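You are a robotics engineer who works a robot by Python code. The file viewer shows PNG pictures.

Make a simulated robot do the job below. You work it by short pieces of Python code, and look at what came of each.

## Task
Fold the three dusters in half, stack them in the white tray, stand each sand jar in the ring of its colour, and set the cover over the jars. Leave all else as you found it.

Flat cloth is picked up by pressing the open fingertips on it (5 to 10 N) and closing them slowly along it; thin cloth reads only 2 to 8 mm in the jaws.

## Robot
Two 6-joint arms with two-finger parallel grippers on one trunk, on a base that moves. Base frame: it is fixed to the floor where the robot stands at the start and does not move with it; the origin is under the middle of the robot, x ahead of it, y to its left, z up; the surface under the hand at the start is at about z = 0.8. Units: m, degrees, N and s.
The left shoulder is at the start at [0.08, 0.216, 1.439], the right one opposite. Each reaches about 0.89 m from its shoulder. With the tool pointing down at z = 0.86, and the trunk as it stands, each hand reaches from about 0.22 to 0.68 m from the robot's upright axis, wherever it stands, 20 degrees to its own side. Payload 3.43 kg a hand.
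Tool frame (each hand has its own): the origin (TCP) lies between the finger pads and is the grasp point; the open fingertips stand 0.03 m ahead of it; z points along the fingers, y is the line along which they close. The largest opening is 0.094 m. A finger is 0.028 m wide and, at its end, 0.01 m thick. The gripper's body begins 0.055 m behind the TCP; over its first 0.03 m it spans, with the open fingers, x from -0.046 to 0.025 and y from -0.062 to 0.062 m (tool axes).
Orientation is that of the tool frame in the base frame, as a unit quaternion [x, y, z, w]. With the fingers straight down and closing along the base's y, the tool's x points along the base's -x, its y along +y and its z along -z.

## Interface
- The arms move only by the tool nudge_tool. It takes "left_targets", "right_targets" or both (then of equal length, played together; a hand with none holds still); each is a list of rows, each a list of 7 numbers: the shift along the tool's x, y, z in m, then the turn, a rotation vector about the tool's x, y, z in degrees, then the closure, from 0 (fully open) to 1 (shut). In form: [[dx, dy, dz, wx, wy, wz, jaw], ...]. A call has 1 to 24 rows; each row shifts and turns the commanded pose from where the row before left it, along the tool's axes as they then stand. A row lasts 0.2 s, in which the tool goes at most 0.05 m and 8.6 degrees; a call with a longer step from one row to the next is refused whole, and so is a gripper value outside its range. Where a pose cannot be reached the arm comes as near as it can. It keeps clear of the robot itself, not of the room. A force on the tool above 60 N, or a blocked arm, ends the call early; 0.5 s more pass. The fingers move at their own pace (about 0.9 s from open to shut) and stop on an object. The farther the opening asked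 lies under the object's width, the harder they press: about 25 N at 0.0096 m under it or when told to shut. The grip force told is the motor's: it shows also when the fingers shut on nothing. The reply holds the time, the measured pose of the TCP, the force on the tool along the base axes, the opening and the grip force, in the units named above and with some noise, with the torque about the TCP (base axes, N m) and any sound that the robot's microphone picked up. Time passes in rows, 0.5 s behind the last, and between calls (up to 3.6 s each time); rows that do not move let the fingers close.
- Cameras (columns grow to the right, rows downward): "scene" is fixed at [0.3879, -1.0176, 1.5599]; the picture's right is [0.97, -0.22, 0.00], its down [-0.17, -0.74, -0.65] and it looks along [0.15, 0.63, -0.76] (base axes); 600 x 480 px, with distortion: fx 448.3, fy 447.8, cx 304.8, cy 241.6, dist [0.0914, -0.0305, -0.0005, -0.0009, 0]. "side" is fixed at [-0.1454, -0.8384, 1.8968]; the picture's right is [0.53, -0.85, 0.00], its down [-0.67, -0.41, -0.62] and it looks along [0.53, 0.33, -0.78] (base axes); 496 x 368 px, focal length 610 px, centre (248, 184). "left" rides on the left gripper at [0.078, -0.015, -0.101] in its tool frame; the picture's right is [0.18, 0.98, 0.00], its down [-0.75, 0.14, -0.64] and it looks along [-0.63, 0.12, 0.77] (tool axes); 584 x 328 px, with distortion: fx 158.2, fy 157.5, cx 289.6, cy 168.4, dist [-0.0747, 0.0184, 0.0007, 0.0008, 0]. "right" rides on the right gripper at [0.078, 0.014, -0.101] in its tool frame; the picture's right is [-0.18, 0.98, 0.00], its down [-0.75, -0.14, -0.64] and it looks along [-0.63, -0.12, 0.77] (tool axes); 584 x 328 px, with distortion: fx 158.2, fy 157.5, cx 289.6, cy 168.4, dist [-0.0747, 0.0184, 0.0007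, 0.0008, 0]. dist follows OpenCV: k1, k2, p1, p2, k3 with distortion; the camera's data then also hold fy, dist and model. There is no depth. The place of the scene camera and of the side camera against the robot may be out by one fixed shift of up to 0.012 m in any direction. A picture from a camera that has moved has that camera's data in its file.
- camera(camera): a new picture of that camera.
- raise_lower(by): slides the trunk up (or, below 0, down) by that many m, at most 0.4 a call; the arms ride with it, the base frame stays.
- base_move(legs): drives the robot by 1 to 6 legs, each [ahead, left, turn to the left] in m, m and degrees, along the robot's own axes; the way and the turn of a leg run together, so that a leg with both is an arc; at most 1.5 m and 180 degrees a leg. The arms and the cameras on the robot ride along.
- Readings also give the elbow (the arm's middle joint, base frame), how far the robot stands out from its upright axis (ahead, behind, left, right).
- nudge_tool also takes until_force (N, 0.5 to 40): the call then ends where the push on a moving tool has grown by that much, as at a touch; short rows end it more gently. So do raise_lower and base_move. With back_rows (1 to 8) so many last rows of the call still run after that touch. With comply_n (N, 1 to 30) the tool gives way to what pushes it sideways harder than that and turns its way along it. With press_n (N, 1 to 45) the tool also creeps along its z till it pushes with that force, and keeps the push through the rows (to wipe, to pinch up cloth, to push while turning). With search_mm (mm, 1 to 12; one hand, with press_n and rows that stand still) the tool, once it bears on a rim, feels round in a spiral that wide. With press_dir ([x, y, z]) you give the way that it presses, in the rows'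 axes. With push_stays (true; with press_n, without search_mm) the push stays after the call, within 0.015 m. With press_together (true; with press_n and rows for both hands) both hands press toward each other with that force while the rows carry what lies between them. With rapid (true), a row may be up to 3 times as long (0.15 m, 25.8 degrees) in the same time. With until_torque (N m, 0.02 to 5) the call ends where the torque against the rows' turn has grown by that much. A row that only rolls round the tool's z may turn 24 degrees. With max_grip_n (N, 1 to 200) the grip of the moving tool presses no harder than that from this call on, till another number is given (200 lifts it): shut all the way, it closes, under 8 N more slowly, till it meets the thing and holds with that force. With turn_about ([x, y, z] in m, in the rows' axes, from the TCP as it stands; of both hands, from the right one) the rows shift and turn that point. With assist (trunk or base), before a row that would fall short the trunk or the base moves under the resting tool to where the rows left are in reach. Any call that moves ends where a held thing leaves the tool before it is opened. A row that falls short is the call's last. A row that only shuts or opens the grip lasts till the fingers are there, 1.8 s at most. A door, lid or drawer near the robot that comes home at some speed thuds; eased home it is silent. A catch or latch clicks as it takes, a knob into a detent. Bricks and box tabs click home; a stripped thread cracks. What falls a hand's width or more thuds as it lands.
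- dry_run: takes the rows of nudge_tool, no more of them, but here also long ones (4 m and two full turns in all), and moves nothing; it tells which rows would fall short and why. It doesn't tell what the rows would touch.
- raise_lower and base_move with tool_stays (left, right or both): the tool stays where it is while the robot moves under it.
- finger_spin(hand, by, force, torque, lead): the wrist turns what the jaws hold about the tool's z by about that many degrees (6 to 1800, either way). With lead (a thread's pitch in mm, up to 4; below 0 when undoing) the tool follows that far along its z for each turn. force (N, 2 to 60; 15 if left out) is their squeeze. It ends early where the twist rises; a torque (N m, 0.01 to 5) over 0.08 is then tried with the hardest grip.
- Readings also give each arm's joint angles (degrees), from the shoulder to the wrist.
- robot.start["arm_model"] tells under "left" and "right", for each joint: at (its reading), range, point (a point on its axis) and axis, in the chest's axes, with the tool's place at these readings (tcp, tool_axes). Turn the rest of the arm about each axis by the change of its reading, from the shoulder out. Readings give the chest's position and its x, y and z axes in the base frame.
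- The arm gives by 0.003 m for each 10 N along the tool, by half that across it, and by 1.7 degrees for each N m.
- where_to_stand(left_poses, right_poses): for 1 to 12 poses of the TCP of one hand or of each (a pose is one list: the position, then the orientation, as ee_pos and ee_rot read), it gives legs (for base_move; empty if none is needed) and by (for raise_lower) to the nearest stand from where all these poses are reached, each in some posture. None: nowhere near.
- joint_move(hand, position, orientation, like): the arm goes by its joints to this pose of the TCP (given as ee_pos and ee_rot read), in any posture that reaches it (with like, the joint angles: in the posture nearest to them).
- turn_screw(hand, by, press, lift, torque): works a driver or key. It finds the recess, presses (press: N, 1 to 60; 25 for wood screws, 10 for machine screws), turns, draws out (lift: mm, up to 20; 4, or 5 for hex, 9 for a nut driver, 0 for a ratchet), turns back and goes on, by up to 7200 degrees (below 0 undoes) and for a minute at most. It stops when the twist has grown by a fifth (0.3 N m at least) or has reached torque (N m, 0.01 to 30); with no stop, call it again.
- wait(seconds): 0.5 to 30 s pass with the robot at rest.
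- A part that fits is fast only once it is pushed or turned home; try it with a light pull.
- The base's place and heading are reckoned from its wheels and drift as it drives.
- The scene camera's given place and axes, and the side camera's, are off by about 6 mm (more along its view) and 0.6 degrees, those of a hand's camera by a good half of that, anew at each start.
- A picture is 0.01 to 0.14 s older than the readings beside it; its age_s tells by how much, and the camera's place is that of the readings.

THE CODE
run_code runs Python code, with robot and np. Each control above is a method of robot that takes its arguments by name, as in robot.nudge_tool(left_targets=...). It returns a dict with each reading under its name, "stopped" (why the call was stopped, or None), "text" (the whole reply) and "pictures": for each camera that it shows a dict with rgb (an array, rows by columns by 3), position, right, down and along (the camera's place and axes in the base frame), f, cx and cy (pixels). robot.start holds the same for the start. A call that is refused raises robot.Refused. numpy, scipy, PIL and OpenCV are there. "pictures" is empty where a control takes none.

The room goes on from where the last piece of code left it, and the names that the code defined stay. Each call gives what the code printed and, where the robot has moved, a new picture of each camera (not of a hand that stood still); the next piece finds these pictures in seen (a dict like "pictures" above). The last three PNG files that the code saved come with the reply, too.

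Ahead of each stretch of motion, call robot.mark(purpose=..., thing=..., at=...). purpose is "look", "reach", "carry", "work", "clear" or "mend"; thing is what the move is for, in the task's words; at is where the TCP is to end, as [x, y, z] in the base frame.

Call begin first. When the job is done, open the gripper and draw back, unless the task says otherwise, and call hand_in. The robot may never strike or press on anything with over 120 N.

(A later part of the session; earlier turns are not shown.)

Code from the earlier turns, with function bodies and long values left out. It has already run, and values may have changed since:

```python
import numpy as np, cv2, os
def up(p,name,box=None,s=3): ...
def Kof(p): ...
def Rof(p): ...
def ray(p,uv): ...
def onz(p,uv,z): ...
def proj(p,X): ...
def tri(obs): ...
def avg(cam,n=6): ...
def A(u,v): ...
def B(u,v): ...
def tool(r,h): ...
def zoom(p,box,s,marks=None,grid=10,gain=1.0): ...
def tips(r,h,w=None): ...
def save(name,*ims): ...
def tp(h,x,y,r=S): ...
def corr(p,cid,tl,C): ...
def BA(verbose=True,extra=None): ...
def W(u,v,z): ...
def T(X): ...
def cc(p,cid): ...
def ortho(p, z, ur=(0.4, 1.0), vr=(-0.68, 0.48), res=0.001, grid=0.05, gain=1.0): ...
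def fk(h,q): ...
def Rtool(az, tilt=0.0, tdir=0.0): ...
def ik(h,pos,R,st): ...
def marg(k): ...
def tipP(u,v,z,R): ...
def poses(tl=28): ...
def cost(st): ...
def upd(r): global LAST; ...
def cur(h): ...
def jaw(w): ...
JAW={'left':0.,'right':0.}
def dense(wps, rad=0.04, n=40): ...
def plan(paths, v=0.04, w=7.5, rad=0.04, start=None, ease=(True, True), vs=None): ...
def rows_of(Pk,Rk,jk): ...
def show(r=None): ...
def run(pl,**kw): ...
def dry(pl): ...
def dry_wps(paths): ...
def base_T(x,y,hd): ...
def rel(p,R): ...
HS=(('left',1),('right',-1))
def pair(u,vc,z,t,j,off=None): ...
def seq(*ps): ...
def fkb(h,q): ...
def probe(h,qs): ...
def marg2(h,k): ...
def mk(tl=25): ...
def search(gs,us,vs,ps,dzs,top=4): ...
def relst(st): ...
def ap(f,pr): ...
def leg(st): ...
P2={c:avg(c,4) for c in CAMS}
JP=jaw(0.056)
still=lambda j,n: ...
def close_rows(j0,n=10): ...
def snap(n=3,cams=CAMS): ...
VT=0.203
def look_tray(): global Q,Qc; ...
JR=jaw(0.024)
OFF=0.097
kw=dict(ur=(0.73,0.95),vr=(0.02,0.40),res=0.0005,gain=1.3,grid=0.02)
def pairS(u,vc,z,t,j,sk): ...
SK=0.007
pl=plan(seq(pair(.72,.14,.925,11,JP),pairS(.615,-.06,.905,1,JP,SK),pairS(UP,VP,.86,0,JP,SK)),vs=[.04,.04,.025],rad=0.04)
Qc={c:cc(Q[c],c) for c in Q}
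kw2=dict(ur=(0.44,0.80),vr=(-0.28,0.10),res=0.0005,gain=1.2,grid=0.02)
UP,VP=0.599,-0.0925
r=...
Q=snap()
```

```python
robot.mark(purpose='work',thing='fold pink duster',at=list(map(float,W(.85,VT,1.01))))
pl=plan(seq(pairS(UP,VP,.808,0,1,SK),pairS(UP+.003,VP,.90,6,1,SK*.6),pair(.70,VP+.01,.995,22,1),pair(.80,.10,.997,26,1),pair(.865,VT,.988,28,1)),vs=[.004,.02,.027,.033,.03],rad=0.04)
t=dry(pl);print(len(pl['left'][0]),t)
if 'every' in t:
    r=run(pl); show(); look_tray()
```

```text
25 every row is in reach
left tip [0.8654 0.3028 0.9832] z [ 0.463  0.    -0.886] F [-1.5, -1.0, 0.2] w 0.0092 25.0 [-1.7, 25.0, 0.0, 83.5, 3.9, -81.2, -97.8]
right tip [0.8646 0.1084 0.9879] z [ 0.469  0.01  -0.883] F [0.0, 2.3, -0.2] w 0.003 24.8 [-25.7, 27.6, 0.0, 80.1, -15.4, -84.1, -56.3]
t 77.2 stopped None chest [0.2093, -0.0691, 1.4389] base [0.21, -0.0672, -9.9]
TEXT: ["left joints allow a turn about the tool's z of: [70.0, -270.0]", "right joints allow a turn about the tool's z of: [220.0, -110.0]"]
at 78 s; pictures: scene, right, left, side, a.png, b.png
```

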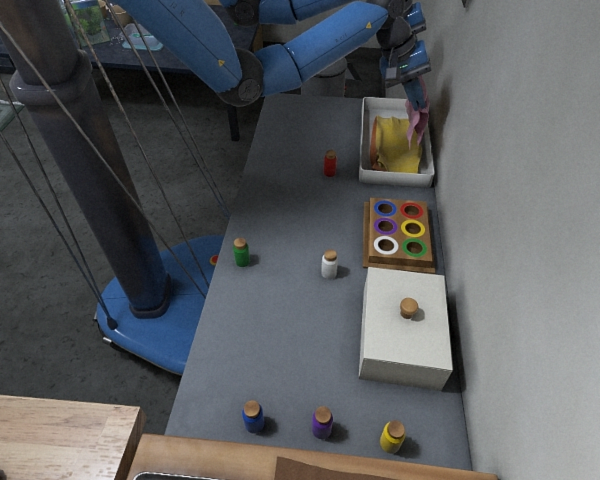

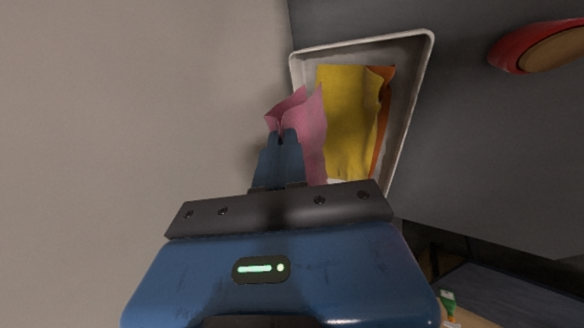

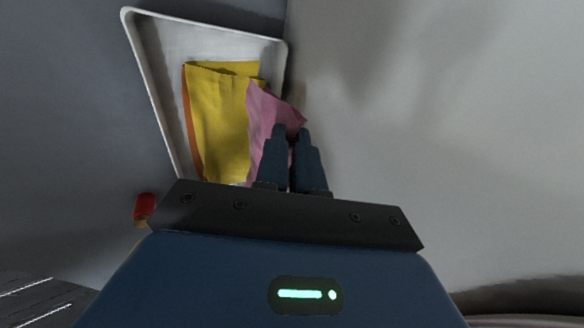

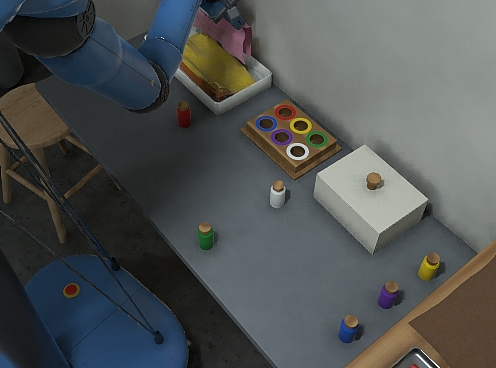

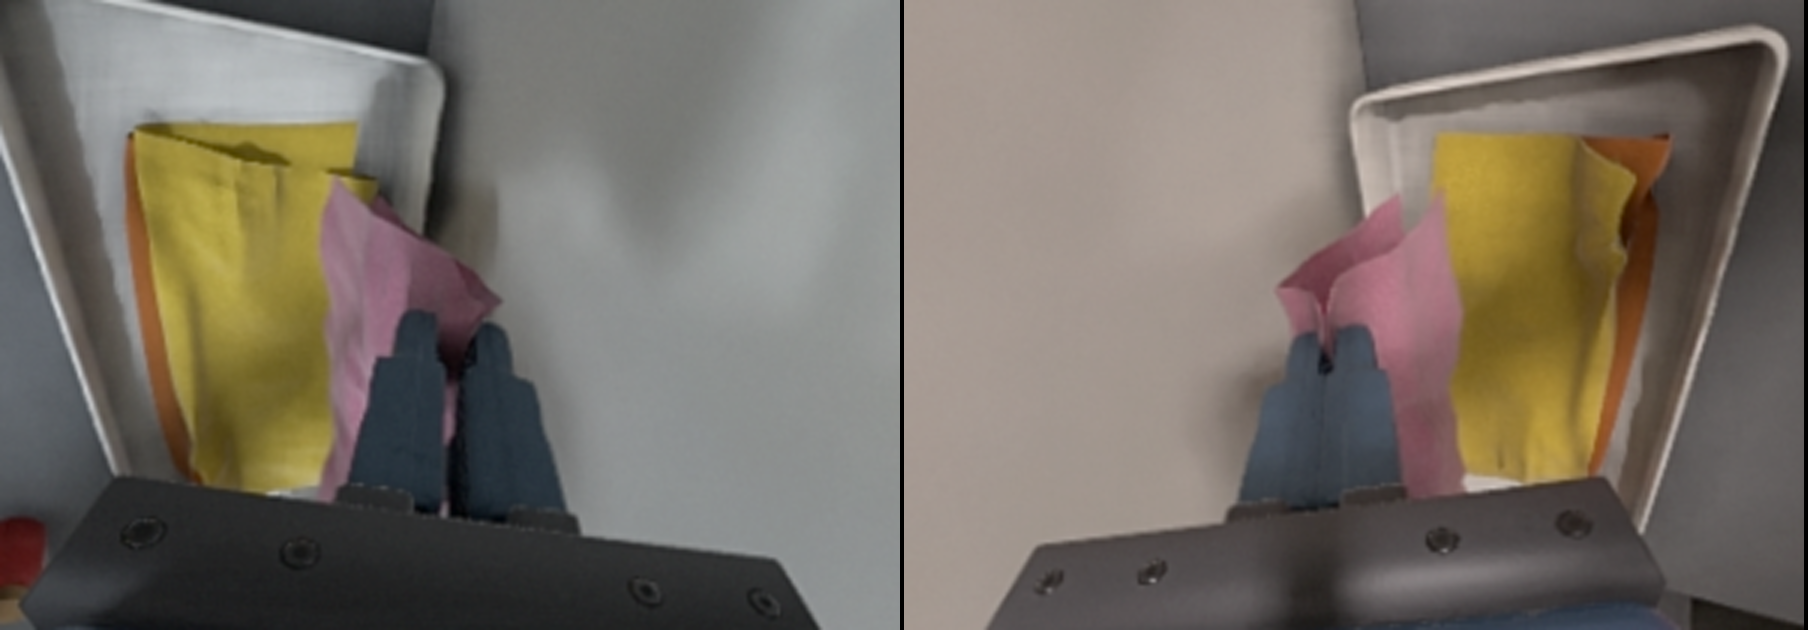

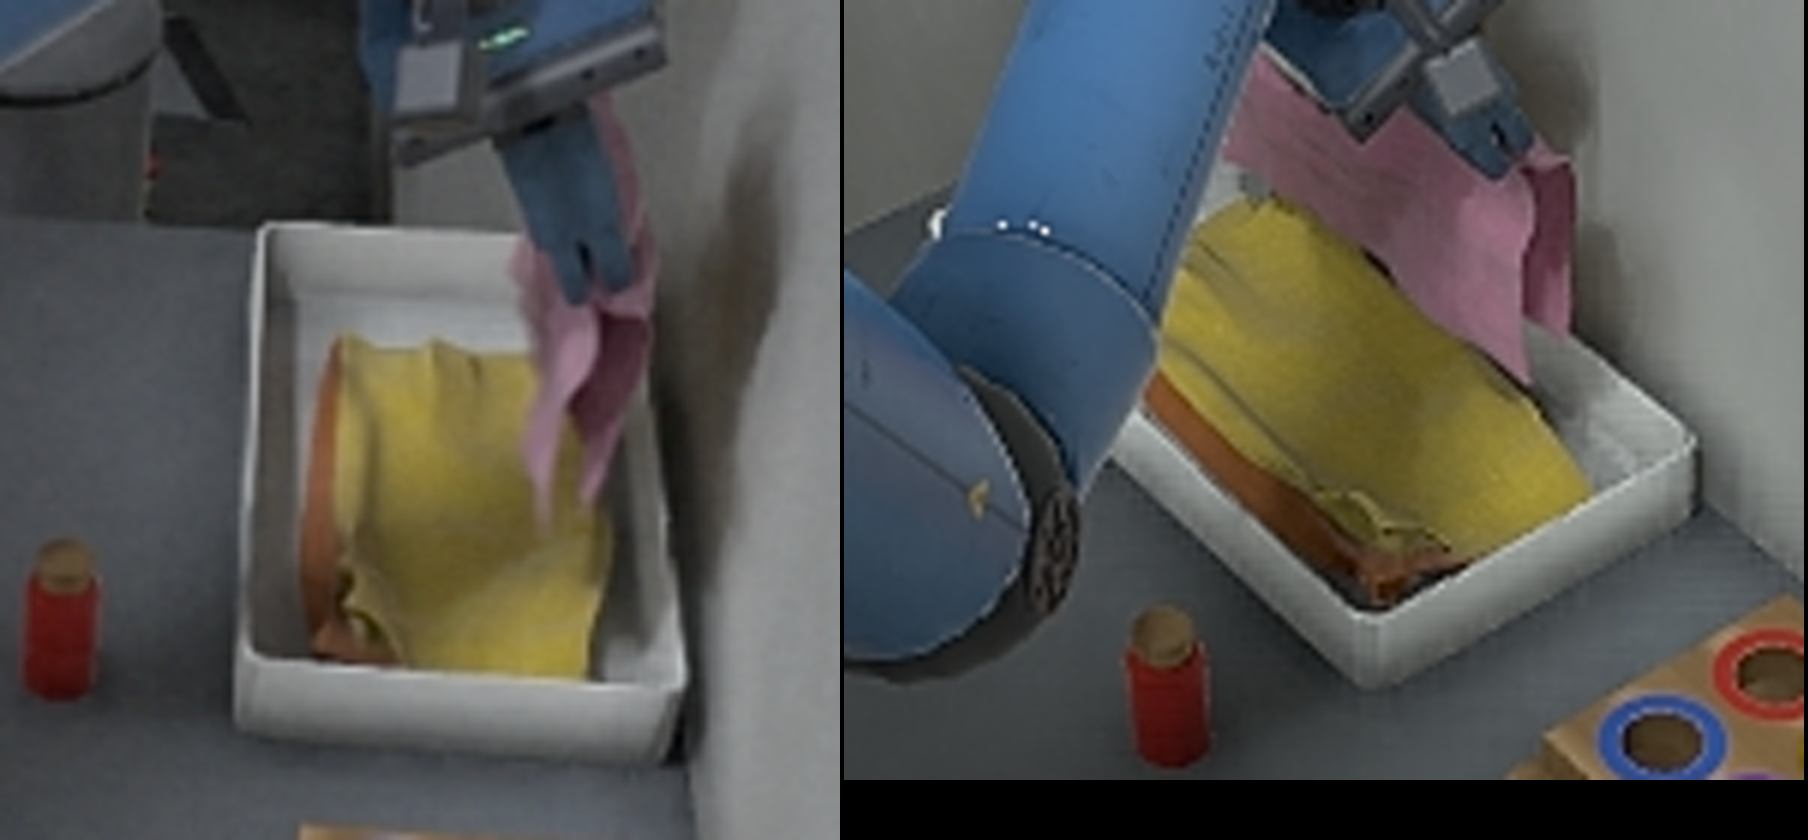

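```python
for nm,o in {'near':(((1443-904)/3+140,190/3+20),(545/6+320,532/6+60),((1529-844)/6+130,387/6)),'far':(((1400-904)/3+140,194/3+20),(590/6+320,510/6+60),((1568-844)/6+130,336/6))}.items():
    x,e=tri([(Qc['right'],np.array(o[0])-.35),(Qc['scene'],np.array(o[1])-.4),(Qc['side'],np.array(o[2])-.4)]);print(nm,T(x),e)
x,e=tri([(Qc['right'],((1636-904)/3+140,178/3+20)),(Qc['scene'],(345/6+320,600/6+60))]);print('yellow crease R',T(x),e)
x,e=tri([(Qc['left'],(136/3+140,131/3+20)),(Qc['scene'],(347/6+320,334/6+60))]);print('yellow crease L',T(x),e)
x,e=tri([(Qc['left'],(238/3+140,160/3+20)),(Qc['scene'],(435/6+320,338/6+60))]);print('yellow bump L',T(x),e)
x,e=tri([(Qc['left'],(333/3+140,176/3+20)),(Qc['scene'],(510/6+320,265/6+60))]);print('pink near L?',T(x),e)
save('c.png',ortho(Qc['left'],0.812,**kw),ortho(Qc['right'],0.812,**kw))
```

```text
near [0.8637 0.081  0.8881] [0.001, 0.0031, 0.0022]
far [0.8786 0.0772 0.9054] [0.0033, 0.0015, 0.0018]
yellow crease R [0.7915 0.0909 0.8413] [0.0022, 0.0022]
yellow crease L [0.793  0.3237 0.8159] [0.0024, 0.0024]
yellow bump L [0.8343 0.3163 0.8213] [0.002, 0.002]
pink near L? [0.8659 0.321  0.8597] [0.0013, 0.0013]
at 78 s; pictures: c.png
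```

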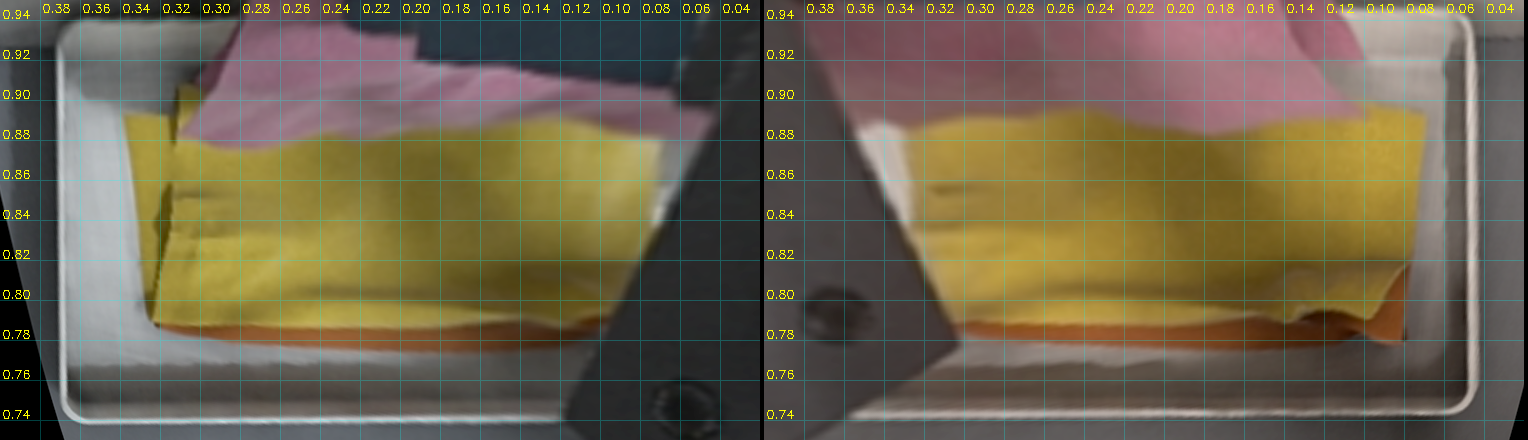

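```python
robot.mark(purpose='carry',thing='lay the folded pink duster on the stack in the white tray',at=list(map(float,W(.785,VT,.867))))
lay=seq(pair(.895,VT,.962,30,1),pair(.901,VT,.936,30,1),pair(.888,VT,.914,30,1),pair(.860,VT,.898,28,1),pair(.831,VT,.875,26,1),pair(.806,VT,.852,24,1),pair(.795,VT,.839,22,1))
pl=plan(lay,vs=[.016,.012,.010,.012,.012,.012,.012],rad=0.012); print(len(pl['left'][0]),dry(pl))
r=run(pl); show()
Q=snap(6);Qc={c:cc(Q[c],c) for c in Q}
save('a.png',zoom(Q['left'],(245,70,395,200),5,grid=0,gain=1.4),zoom(Q['right'],(190,75,340,200),5,grid=0,gain=1.6))
save('b.png',zoom(Q['scene'],(360,105,440,185),10,grid=0,gain=1.2),zoom(Q['side'],(185,40,275,115),10,grid=0,gain=1.2))
save('c.png',ortho(Qc['left'],0.818,**kw),ortho(Qc['right'],0.818,**kw))
```

```text
19 every row is in reach
left tip [0.7957 0.2998 0.8393] z [ 0.38  -0.001 -0.925] F [-1.6, -2.8, 0.6] w 0.0092 25.3 [-1.0, 15.6, 0.0, 73.3, 3.8, -66.9, -99.7]
right tip [0.796  0.1053 0.839 ] z [ 0.379  0.001 -0.926] F [1.0, 3.5, 1.3] w 0.003 24.8 [-28.9, 20.5, 0.0, 66.1, -14.7, -69.4, -47.8]
t 82.0 stopped None chest [0.2087, -0.0694, 1.4389] base [0.21, -0.0672, -9.9]
TEXT: ["left joints allow a turn about the tool's z of: [70.0, -270.0]", "right joints allow a turn about the tool's z of: [220.0, -120.0]"]
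at 82 s; pictures: scene, right, left, side, a.png, b.png, c.png
```

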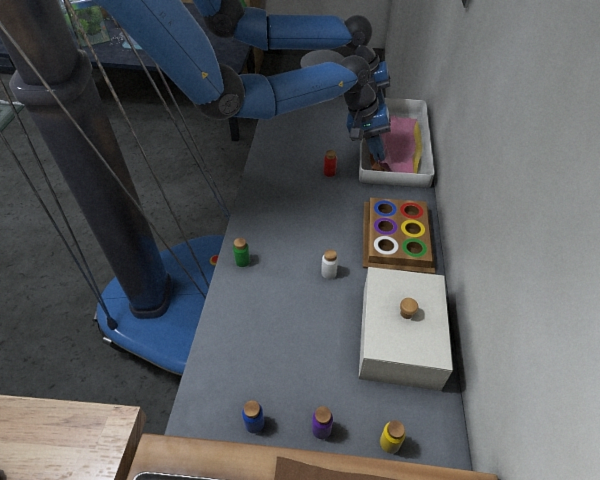

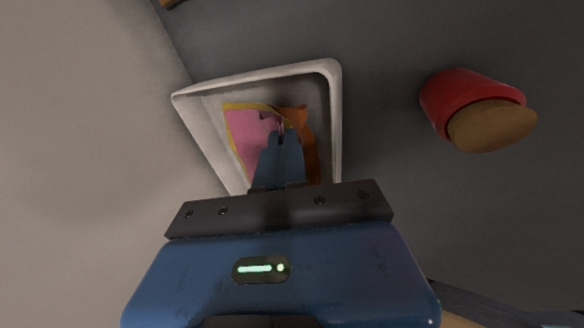

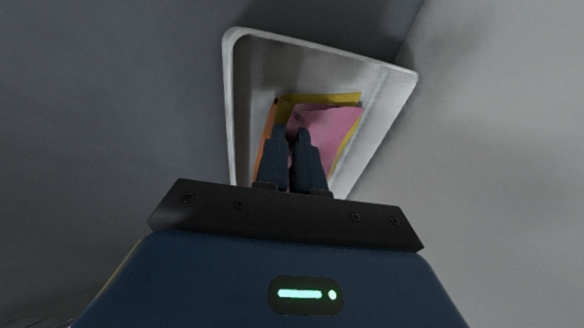

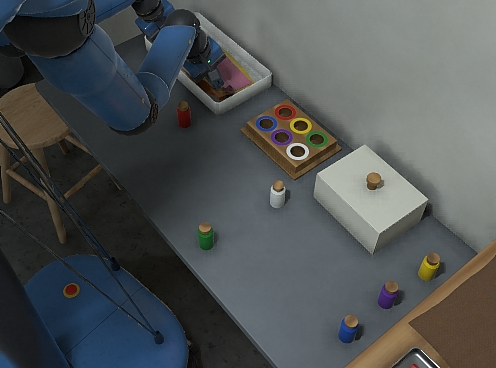

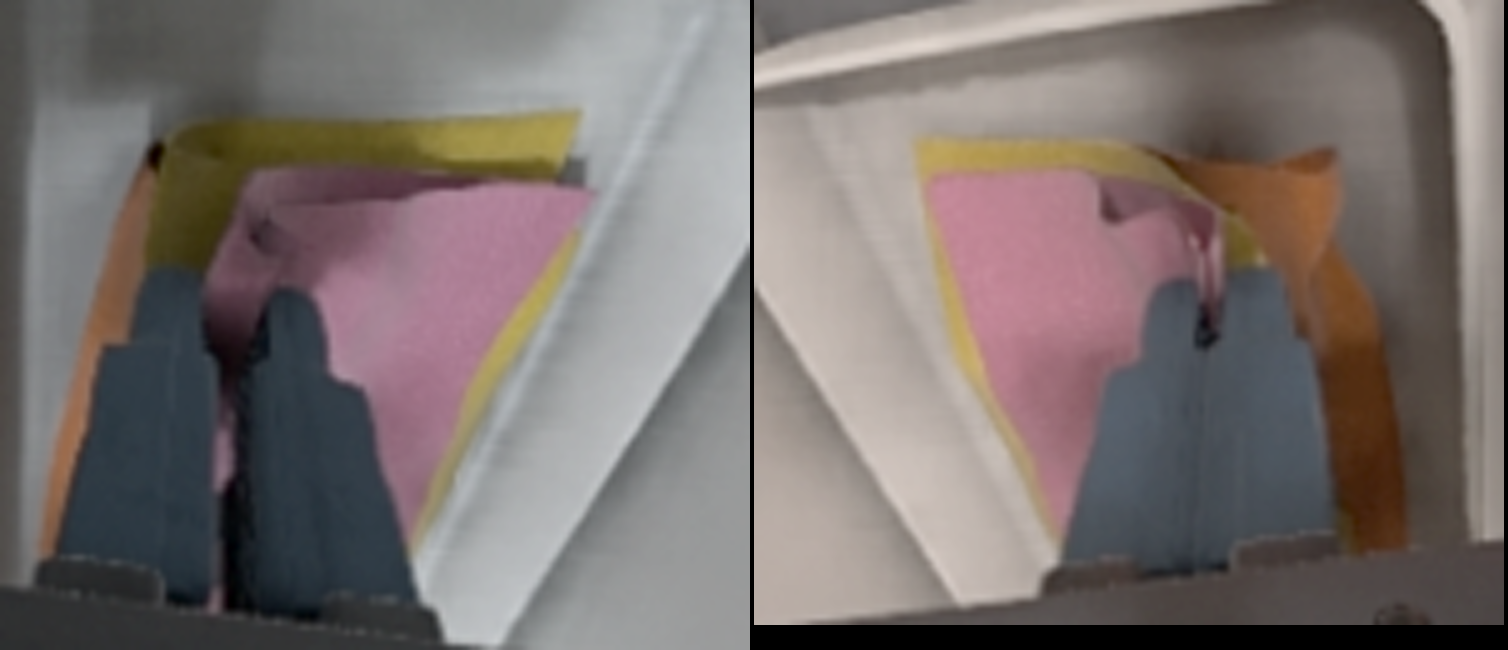

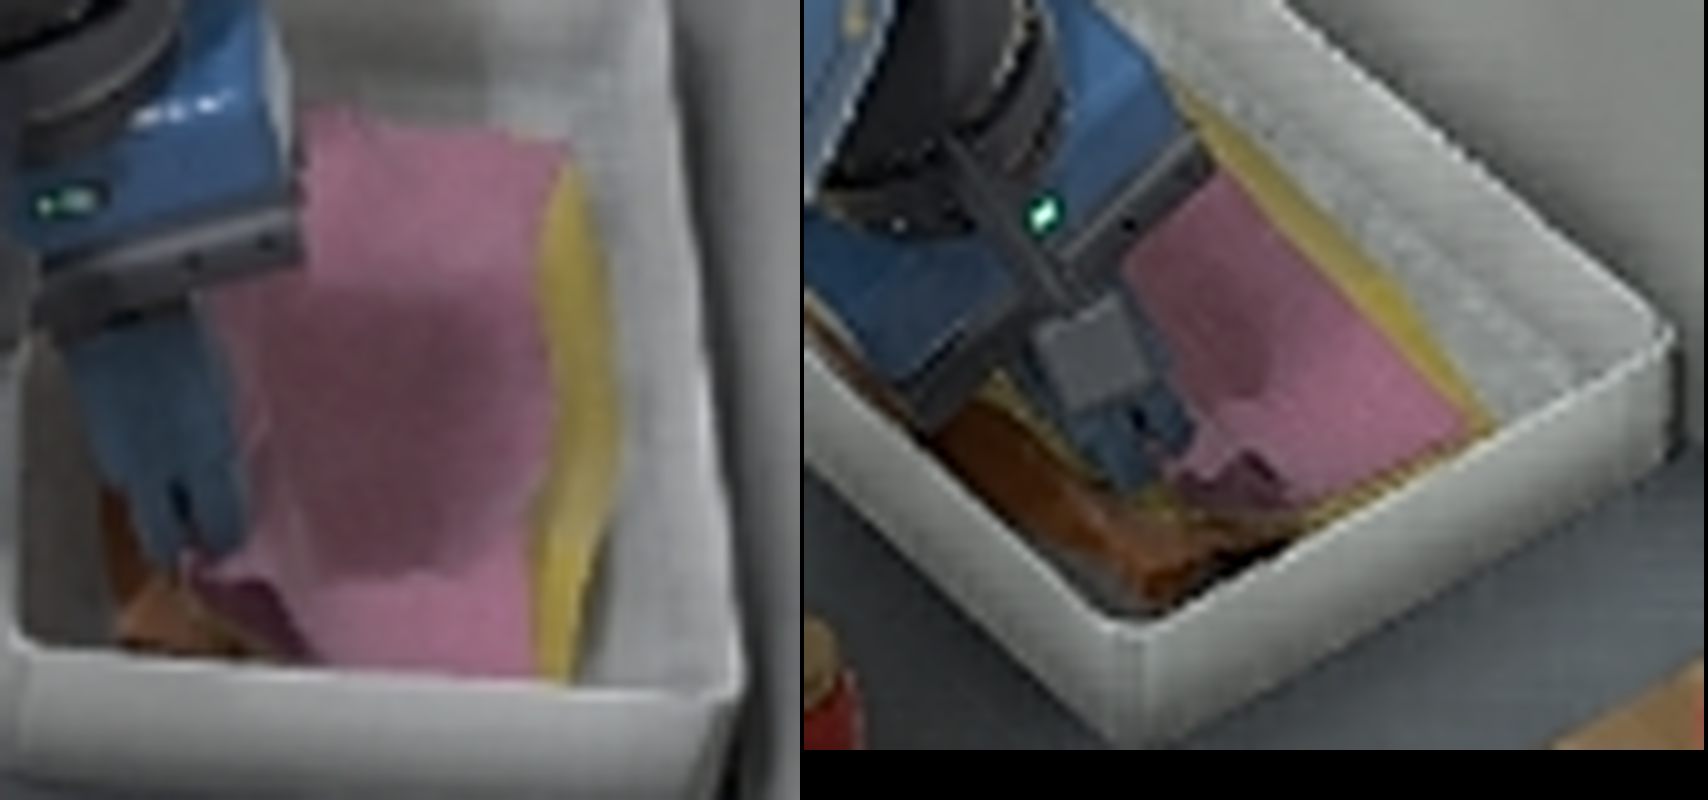

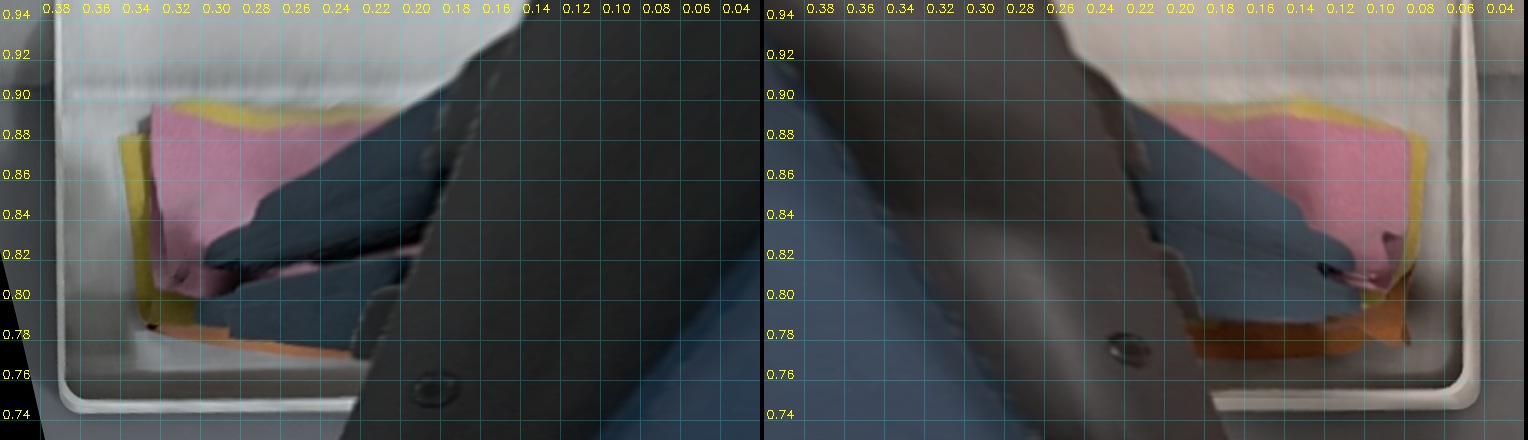

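```python
STc=(0.22,0.005,10,0)
JT=15
def Rj(d,t=None): return Rtool(180+d,JT if t is None else t,d)   # fingers lean away along direction d, camera on the near side
def jp(u,v,z,d,t=None):
    # TCP such that the jar axis (u,v) crosses the pads 0.009 behind the fingertips; z = height of the fingertips' middle
    R=Rj(d,t); tip=W(u,v,z); hz=R[:,2].copy(); hz[2]=0
    return tip+0.009*hz-0.03*R[:,2], R
JAR={'red':(.6744,.0755,30),'green':(.5116,-.2392,-60),'yellow':(.8221,-.5739,-38),'blue':(.6016,-.5698,-45),'purple':(.7114,-.5663,-40),'white':(.6991,-.2477,-5)}
RING={'red':(.8737,-.0681),'green':(.8746,-.1809),'yellow':(.8741,-.1247),'blue':(.8129,-.0684),'purple':(.8142,-.1253),'white':(.8144,-.1819)}
for k,(u,v,d) in JAR.items():
    for z in(.833,.93):
        a=ik('right',*jp(u,v,z,d),STc); b=ik('right',*jp(*RING[k],z+.008,0),STc)
        print(k,z,round(marg2('right',a),1),{x:round(float(a[x]),2) for x in('D','yaw','q1','q3','q5')},'ring',round(marg2('right',b),1),round(b['D'],3))
for v in(-.382,-.25,-.125):
    for z in(.885,.975):
        for t in(0,15):
            a=ik('right',*jp(.843,v,z,0,t),STc);print('cover',v,z,t,round(marg2('right',a),1),{x:round(float(a[x]),2) for x in('D','yaw','q1','q3','q5')})
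save('a.png',zoom(P2['right'],(90,30,310,130),6,grid=0,gain=1.2))
```

```text
red 0.833 25.2 {'D': 0.53, 'yaw': 29.79, 'q1': 2.9, 'q3': 90.35, 'q5': 78.47} ring 19.7 0.619
red 0.93 19.3 {'D': 0.47, 'yaw': 29.79, 'q1': 4.3, 'q3': 106.21, 'q5': 95.71} ring 25.1 0.566
green 0.833 8.2 {'D': 0.41, 'yaw': -8.07, 'q1': -33.36, 'q3': 119.93, 'q5': 79.67} ring 23.7 0.607
green 0.93 8.0 {'D': 0.32, 'yaw': -8.07, 'q1': -33.8, 'q3': 137.59, 'q5': 96.43} ring 24.2 0.553
yellow 0.833 0.9 {'D': 0.68, 'yaw': -48.05, 'q1': 41.39, 'q3': 30.95, 'q5': 57.33} ring 22.6 0.61
yellow 0.93 17.4 {'D': 0.63, 'yaw': -48.05, 'q1': 35.19, 'q3': 60.17, 'q5': 80.35} ring 24.4 0.557
blue 0.833 37.5 {'D': 0.55, 'yaw': -66.19, 'q1': 7.54, 'q3': 84.69, 'q5': 77.52} ring 35.0 0.573
blue 0.93 20.3 {'D': 0.49, 'yaw': -66.19, 'q1': 8.67, 'q3': 100.75, 'q5': 94.68} ring 20.4 0.516
purple 0.833 24.5 {'D': 0.6, 'yaw': -55.39, 'q1': 19.32, 'q3': 68.45, 'q5': 72.84} ring 37.2 0.564
purple 0.93 24.7 {'D': 0.55, 'yaw': -55.39, 'q1': 19.28, 'q3': 85.96, 'q5': 90.31} ring 20.1 0.506
white 0.833 18.3 {'D': 0.49, 'yaw': -19.15, 'q1': -7.51, 'q3': 101.49, 'q5': 79.02} ring 37.1 0.561
white 0.93 18.4 {'D': 0.42, 'yaw': -19.15, 'q1': -5.87, 'q3': 117.43, 'q5': 96.59} ring 20.0 0.502
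cover -0.382 0.885 0 16.7 {'D': 0.63, 'yaw': -30.39, 'q1': 31.84, 'q3': 59.29, 'q5': 91.13}
cover -0.382 0.885 15 30.6 {'D': 0.59, 'yaw': -32.79, 'q1': 21.41, 'q3': 74.66, 'q5': 82.24}
cover -0.382 0.975 0 8.2 {'D': 0.59, 'yaw': -30.39, 'q1': 32.55, 'q3': 74.27, 'q5': 106.82}
cover -0.382 0.975 15 17.6 {'D': 0.54, 'yaw': -32.79, 'q1': 23.28, 'q3': 88.08, 'q5': 97.45}
cover -0.25 0.885 0 19.9 {'D': 0.6, 'yaw': -16.36, 'q1': 25.7, 'q3': 69.42, 'q5': 95.12}
cover -0.25 0.885 15 31.0 {'D': 0.56, 'yaw': -17.18, 'q1': 15.5, 'q3': 83.35, 'q5': 83.96}
cover -0.25 0.975 0 4.6 {'D': 0.56, 'yaw': -16.36, 'q1': 27.37, 'q3': 82.98, 'q5': 110.35}
cover -0.25 0.975 15 15.7 {'D': 0.51, 'yaw': -17.18, 'q1': 17.99, 'q3': 96.17, 'q5': 99.27}
cover -0.125 0.885 0 20.0 {'D': 0.6, 'yaw': -2.31, 'q1': 25.97, 'q3': 68.98, 'q5': 94.95}
cover -0.125 0.885 15 31.1 {'D': 0.56, 'yaw': -1.32, 'q1': 15.78, 'q3': 82.96, 'q5': 83.9}
cover -0.125 0.975 0 4.8 {'D': 0.56, 'yaw': -2.31, 'q1': 27.61, 'q3': 82.59, 'q5': 110.2}
cover -0.125 0.975 15 15.8 {'D': 0.51, 'yaw': -1.32, 'q1': 18.24, 'q3': 95.8, 'q5': 99.19}
at 82 s; pictures: a.png
```

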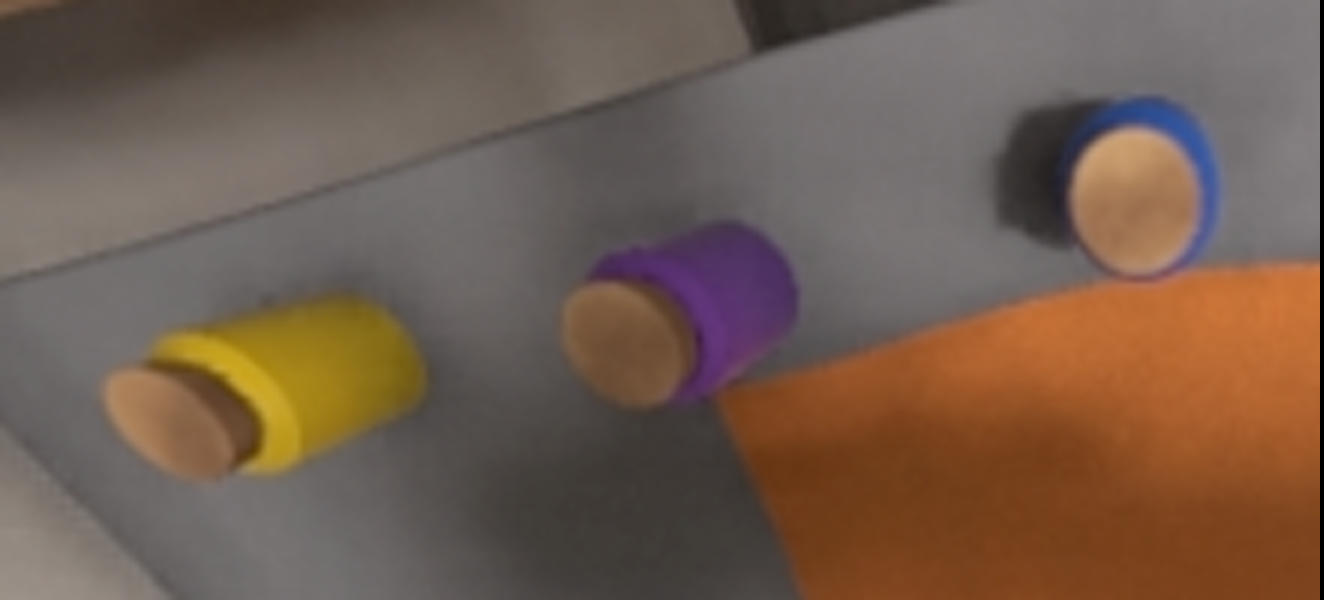

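```python
robot.mark(purpose='clear',thing='pink duster',at=list(map(float,W(.775,VT,.92))))
JR2=jaw(0.028)
r=upd(robot.nudge_tool(left_targets=still(JR2,1),right_targets=still(JR2,1))); JAW.update(left=JR2,right=JR2)
a=pair(.791,VT,.866,22,JR2);b=pair(.765,VT,.905,19,jaw(.04))
DR=np.array([-0.002,-0.003])
robot.mark(purpose='reach',thing='red jar',at=list(map(float,jp(JAR['red'][0],JAR['red'][1],.885,30)[0])))
RLp=Rtool(100,12)
paths={'left':[a['left'],b['left'],(tipP(.68,.33,.93,RLp),RLp,JP),(tipP(.62,.35,.94,RLp),RLp,JP)],
 'right':[a['right'],b['right'],(*jp(.675,.078,.908,50),JP),(*jp(JAR['red'][0]+DR[0],JAR['red'][1]+DR[1],.885,30),JP)]}
pl=plan(paths,vs=[.014,.025,.035,.02],rad=0.02)
t=dry(pl);print(len(pl['left'][0]),t)
if 'every' in t:
    r=run(pl); show()
    Q=snap(6);Qc={c:cc(Q[c],c) for c in Q}
    save('a.png',zoom(Q['right'],(100,20,460,230),4,grid=0,gain=1.4))
    save('b.png',zoom(Q['scene'],(360,105,440,185),10,grid=0,gain=1.2),zoom(Q['side'],(155,20,275,115),8,grid=0,gain=1.2))
    save('c.png',zoom(Q['left'],(330,80,560,260),6,grid=0,gain=1.4))
```

```text
16 every row is in reach
left tip [0.619  0.3499 0.941 ] z [ 0.206 -0.002 -0.979] F [-0.4, 0.6, 0.3] w 0.0561 0.1 [11.3, -1.7, 0.0, 115.7, 4.5, -102.9, -99.7]
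right tip [0.6744 0.0736 0.8856] z [ 0.22   0.134 -0.966] F [-1.2, -0.5, 1.2] w 0.0559 0.1 [-29.5, 2.7, 0.0, 100.1, -2.1, -88.0, 9.3]
t 86.6 stopped None chest [0.2084, -0.0694, 1.4389] base [0.2099, -0.0672, -9.9]
TEXT: ["left joints allow a turn about the tool's z of: [70.0, -270.0]", "right joints allow a turn about the tool's z of: [160.0, -180.0]"]
at 87 s; pictures: scene, right, left, side, a.png, b.png, c.png
```

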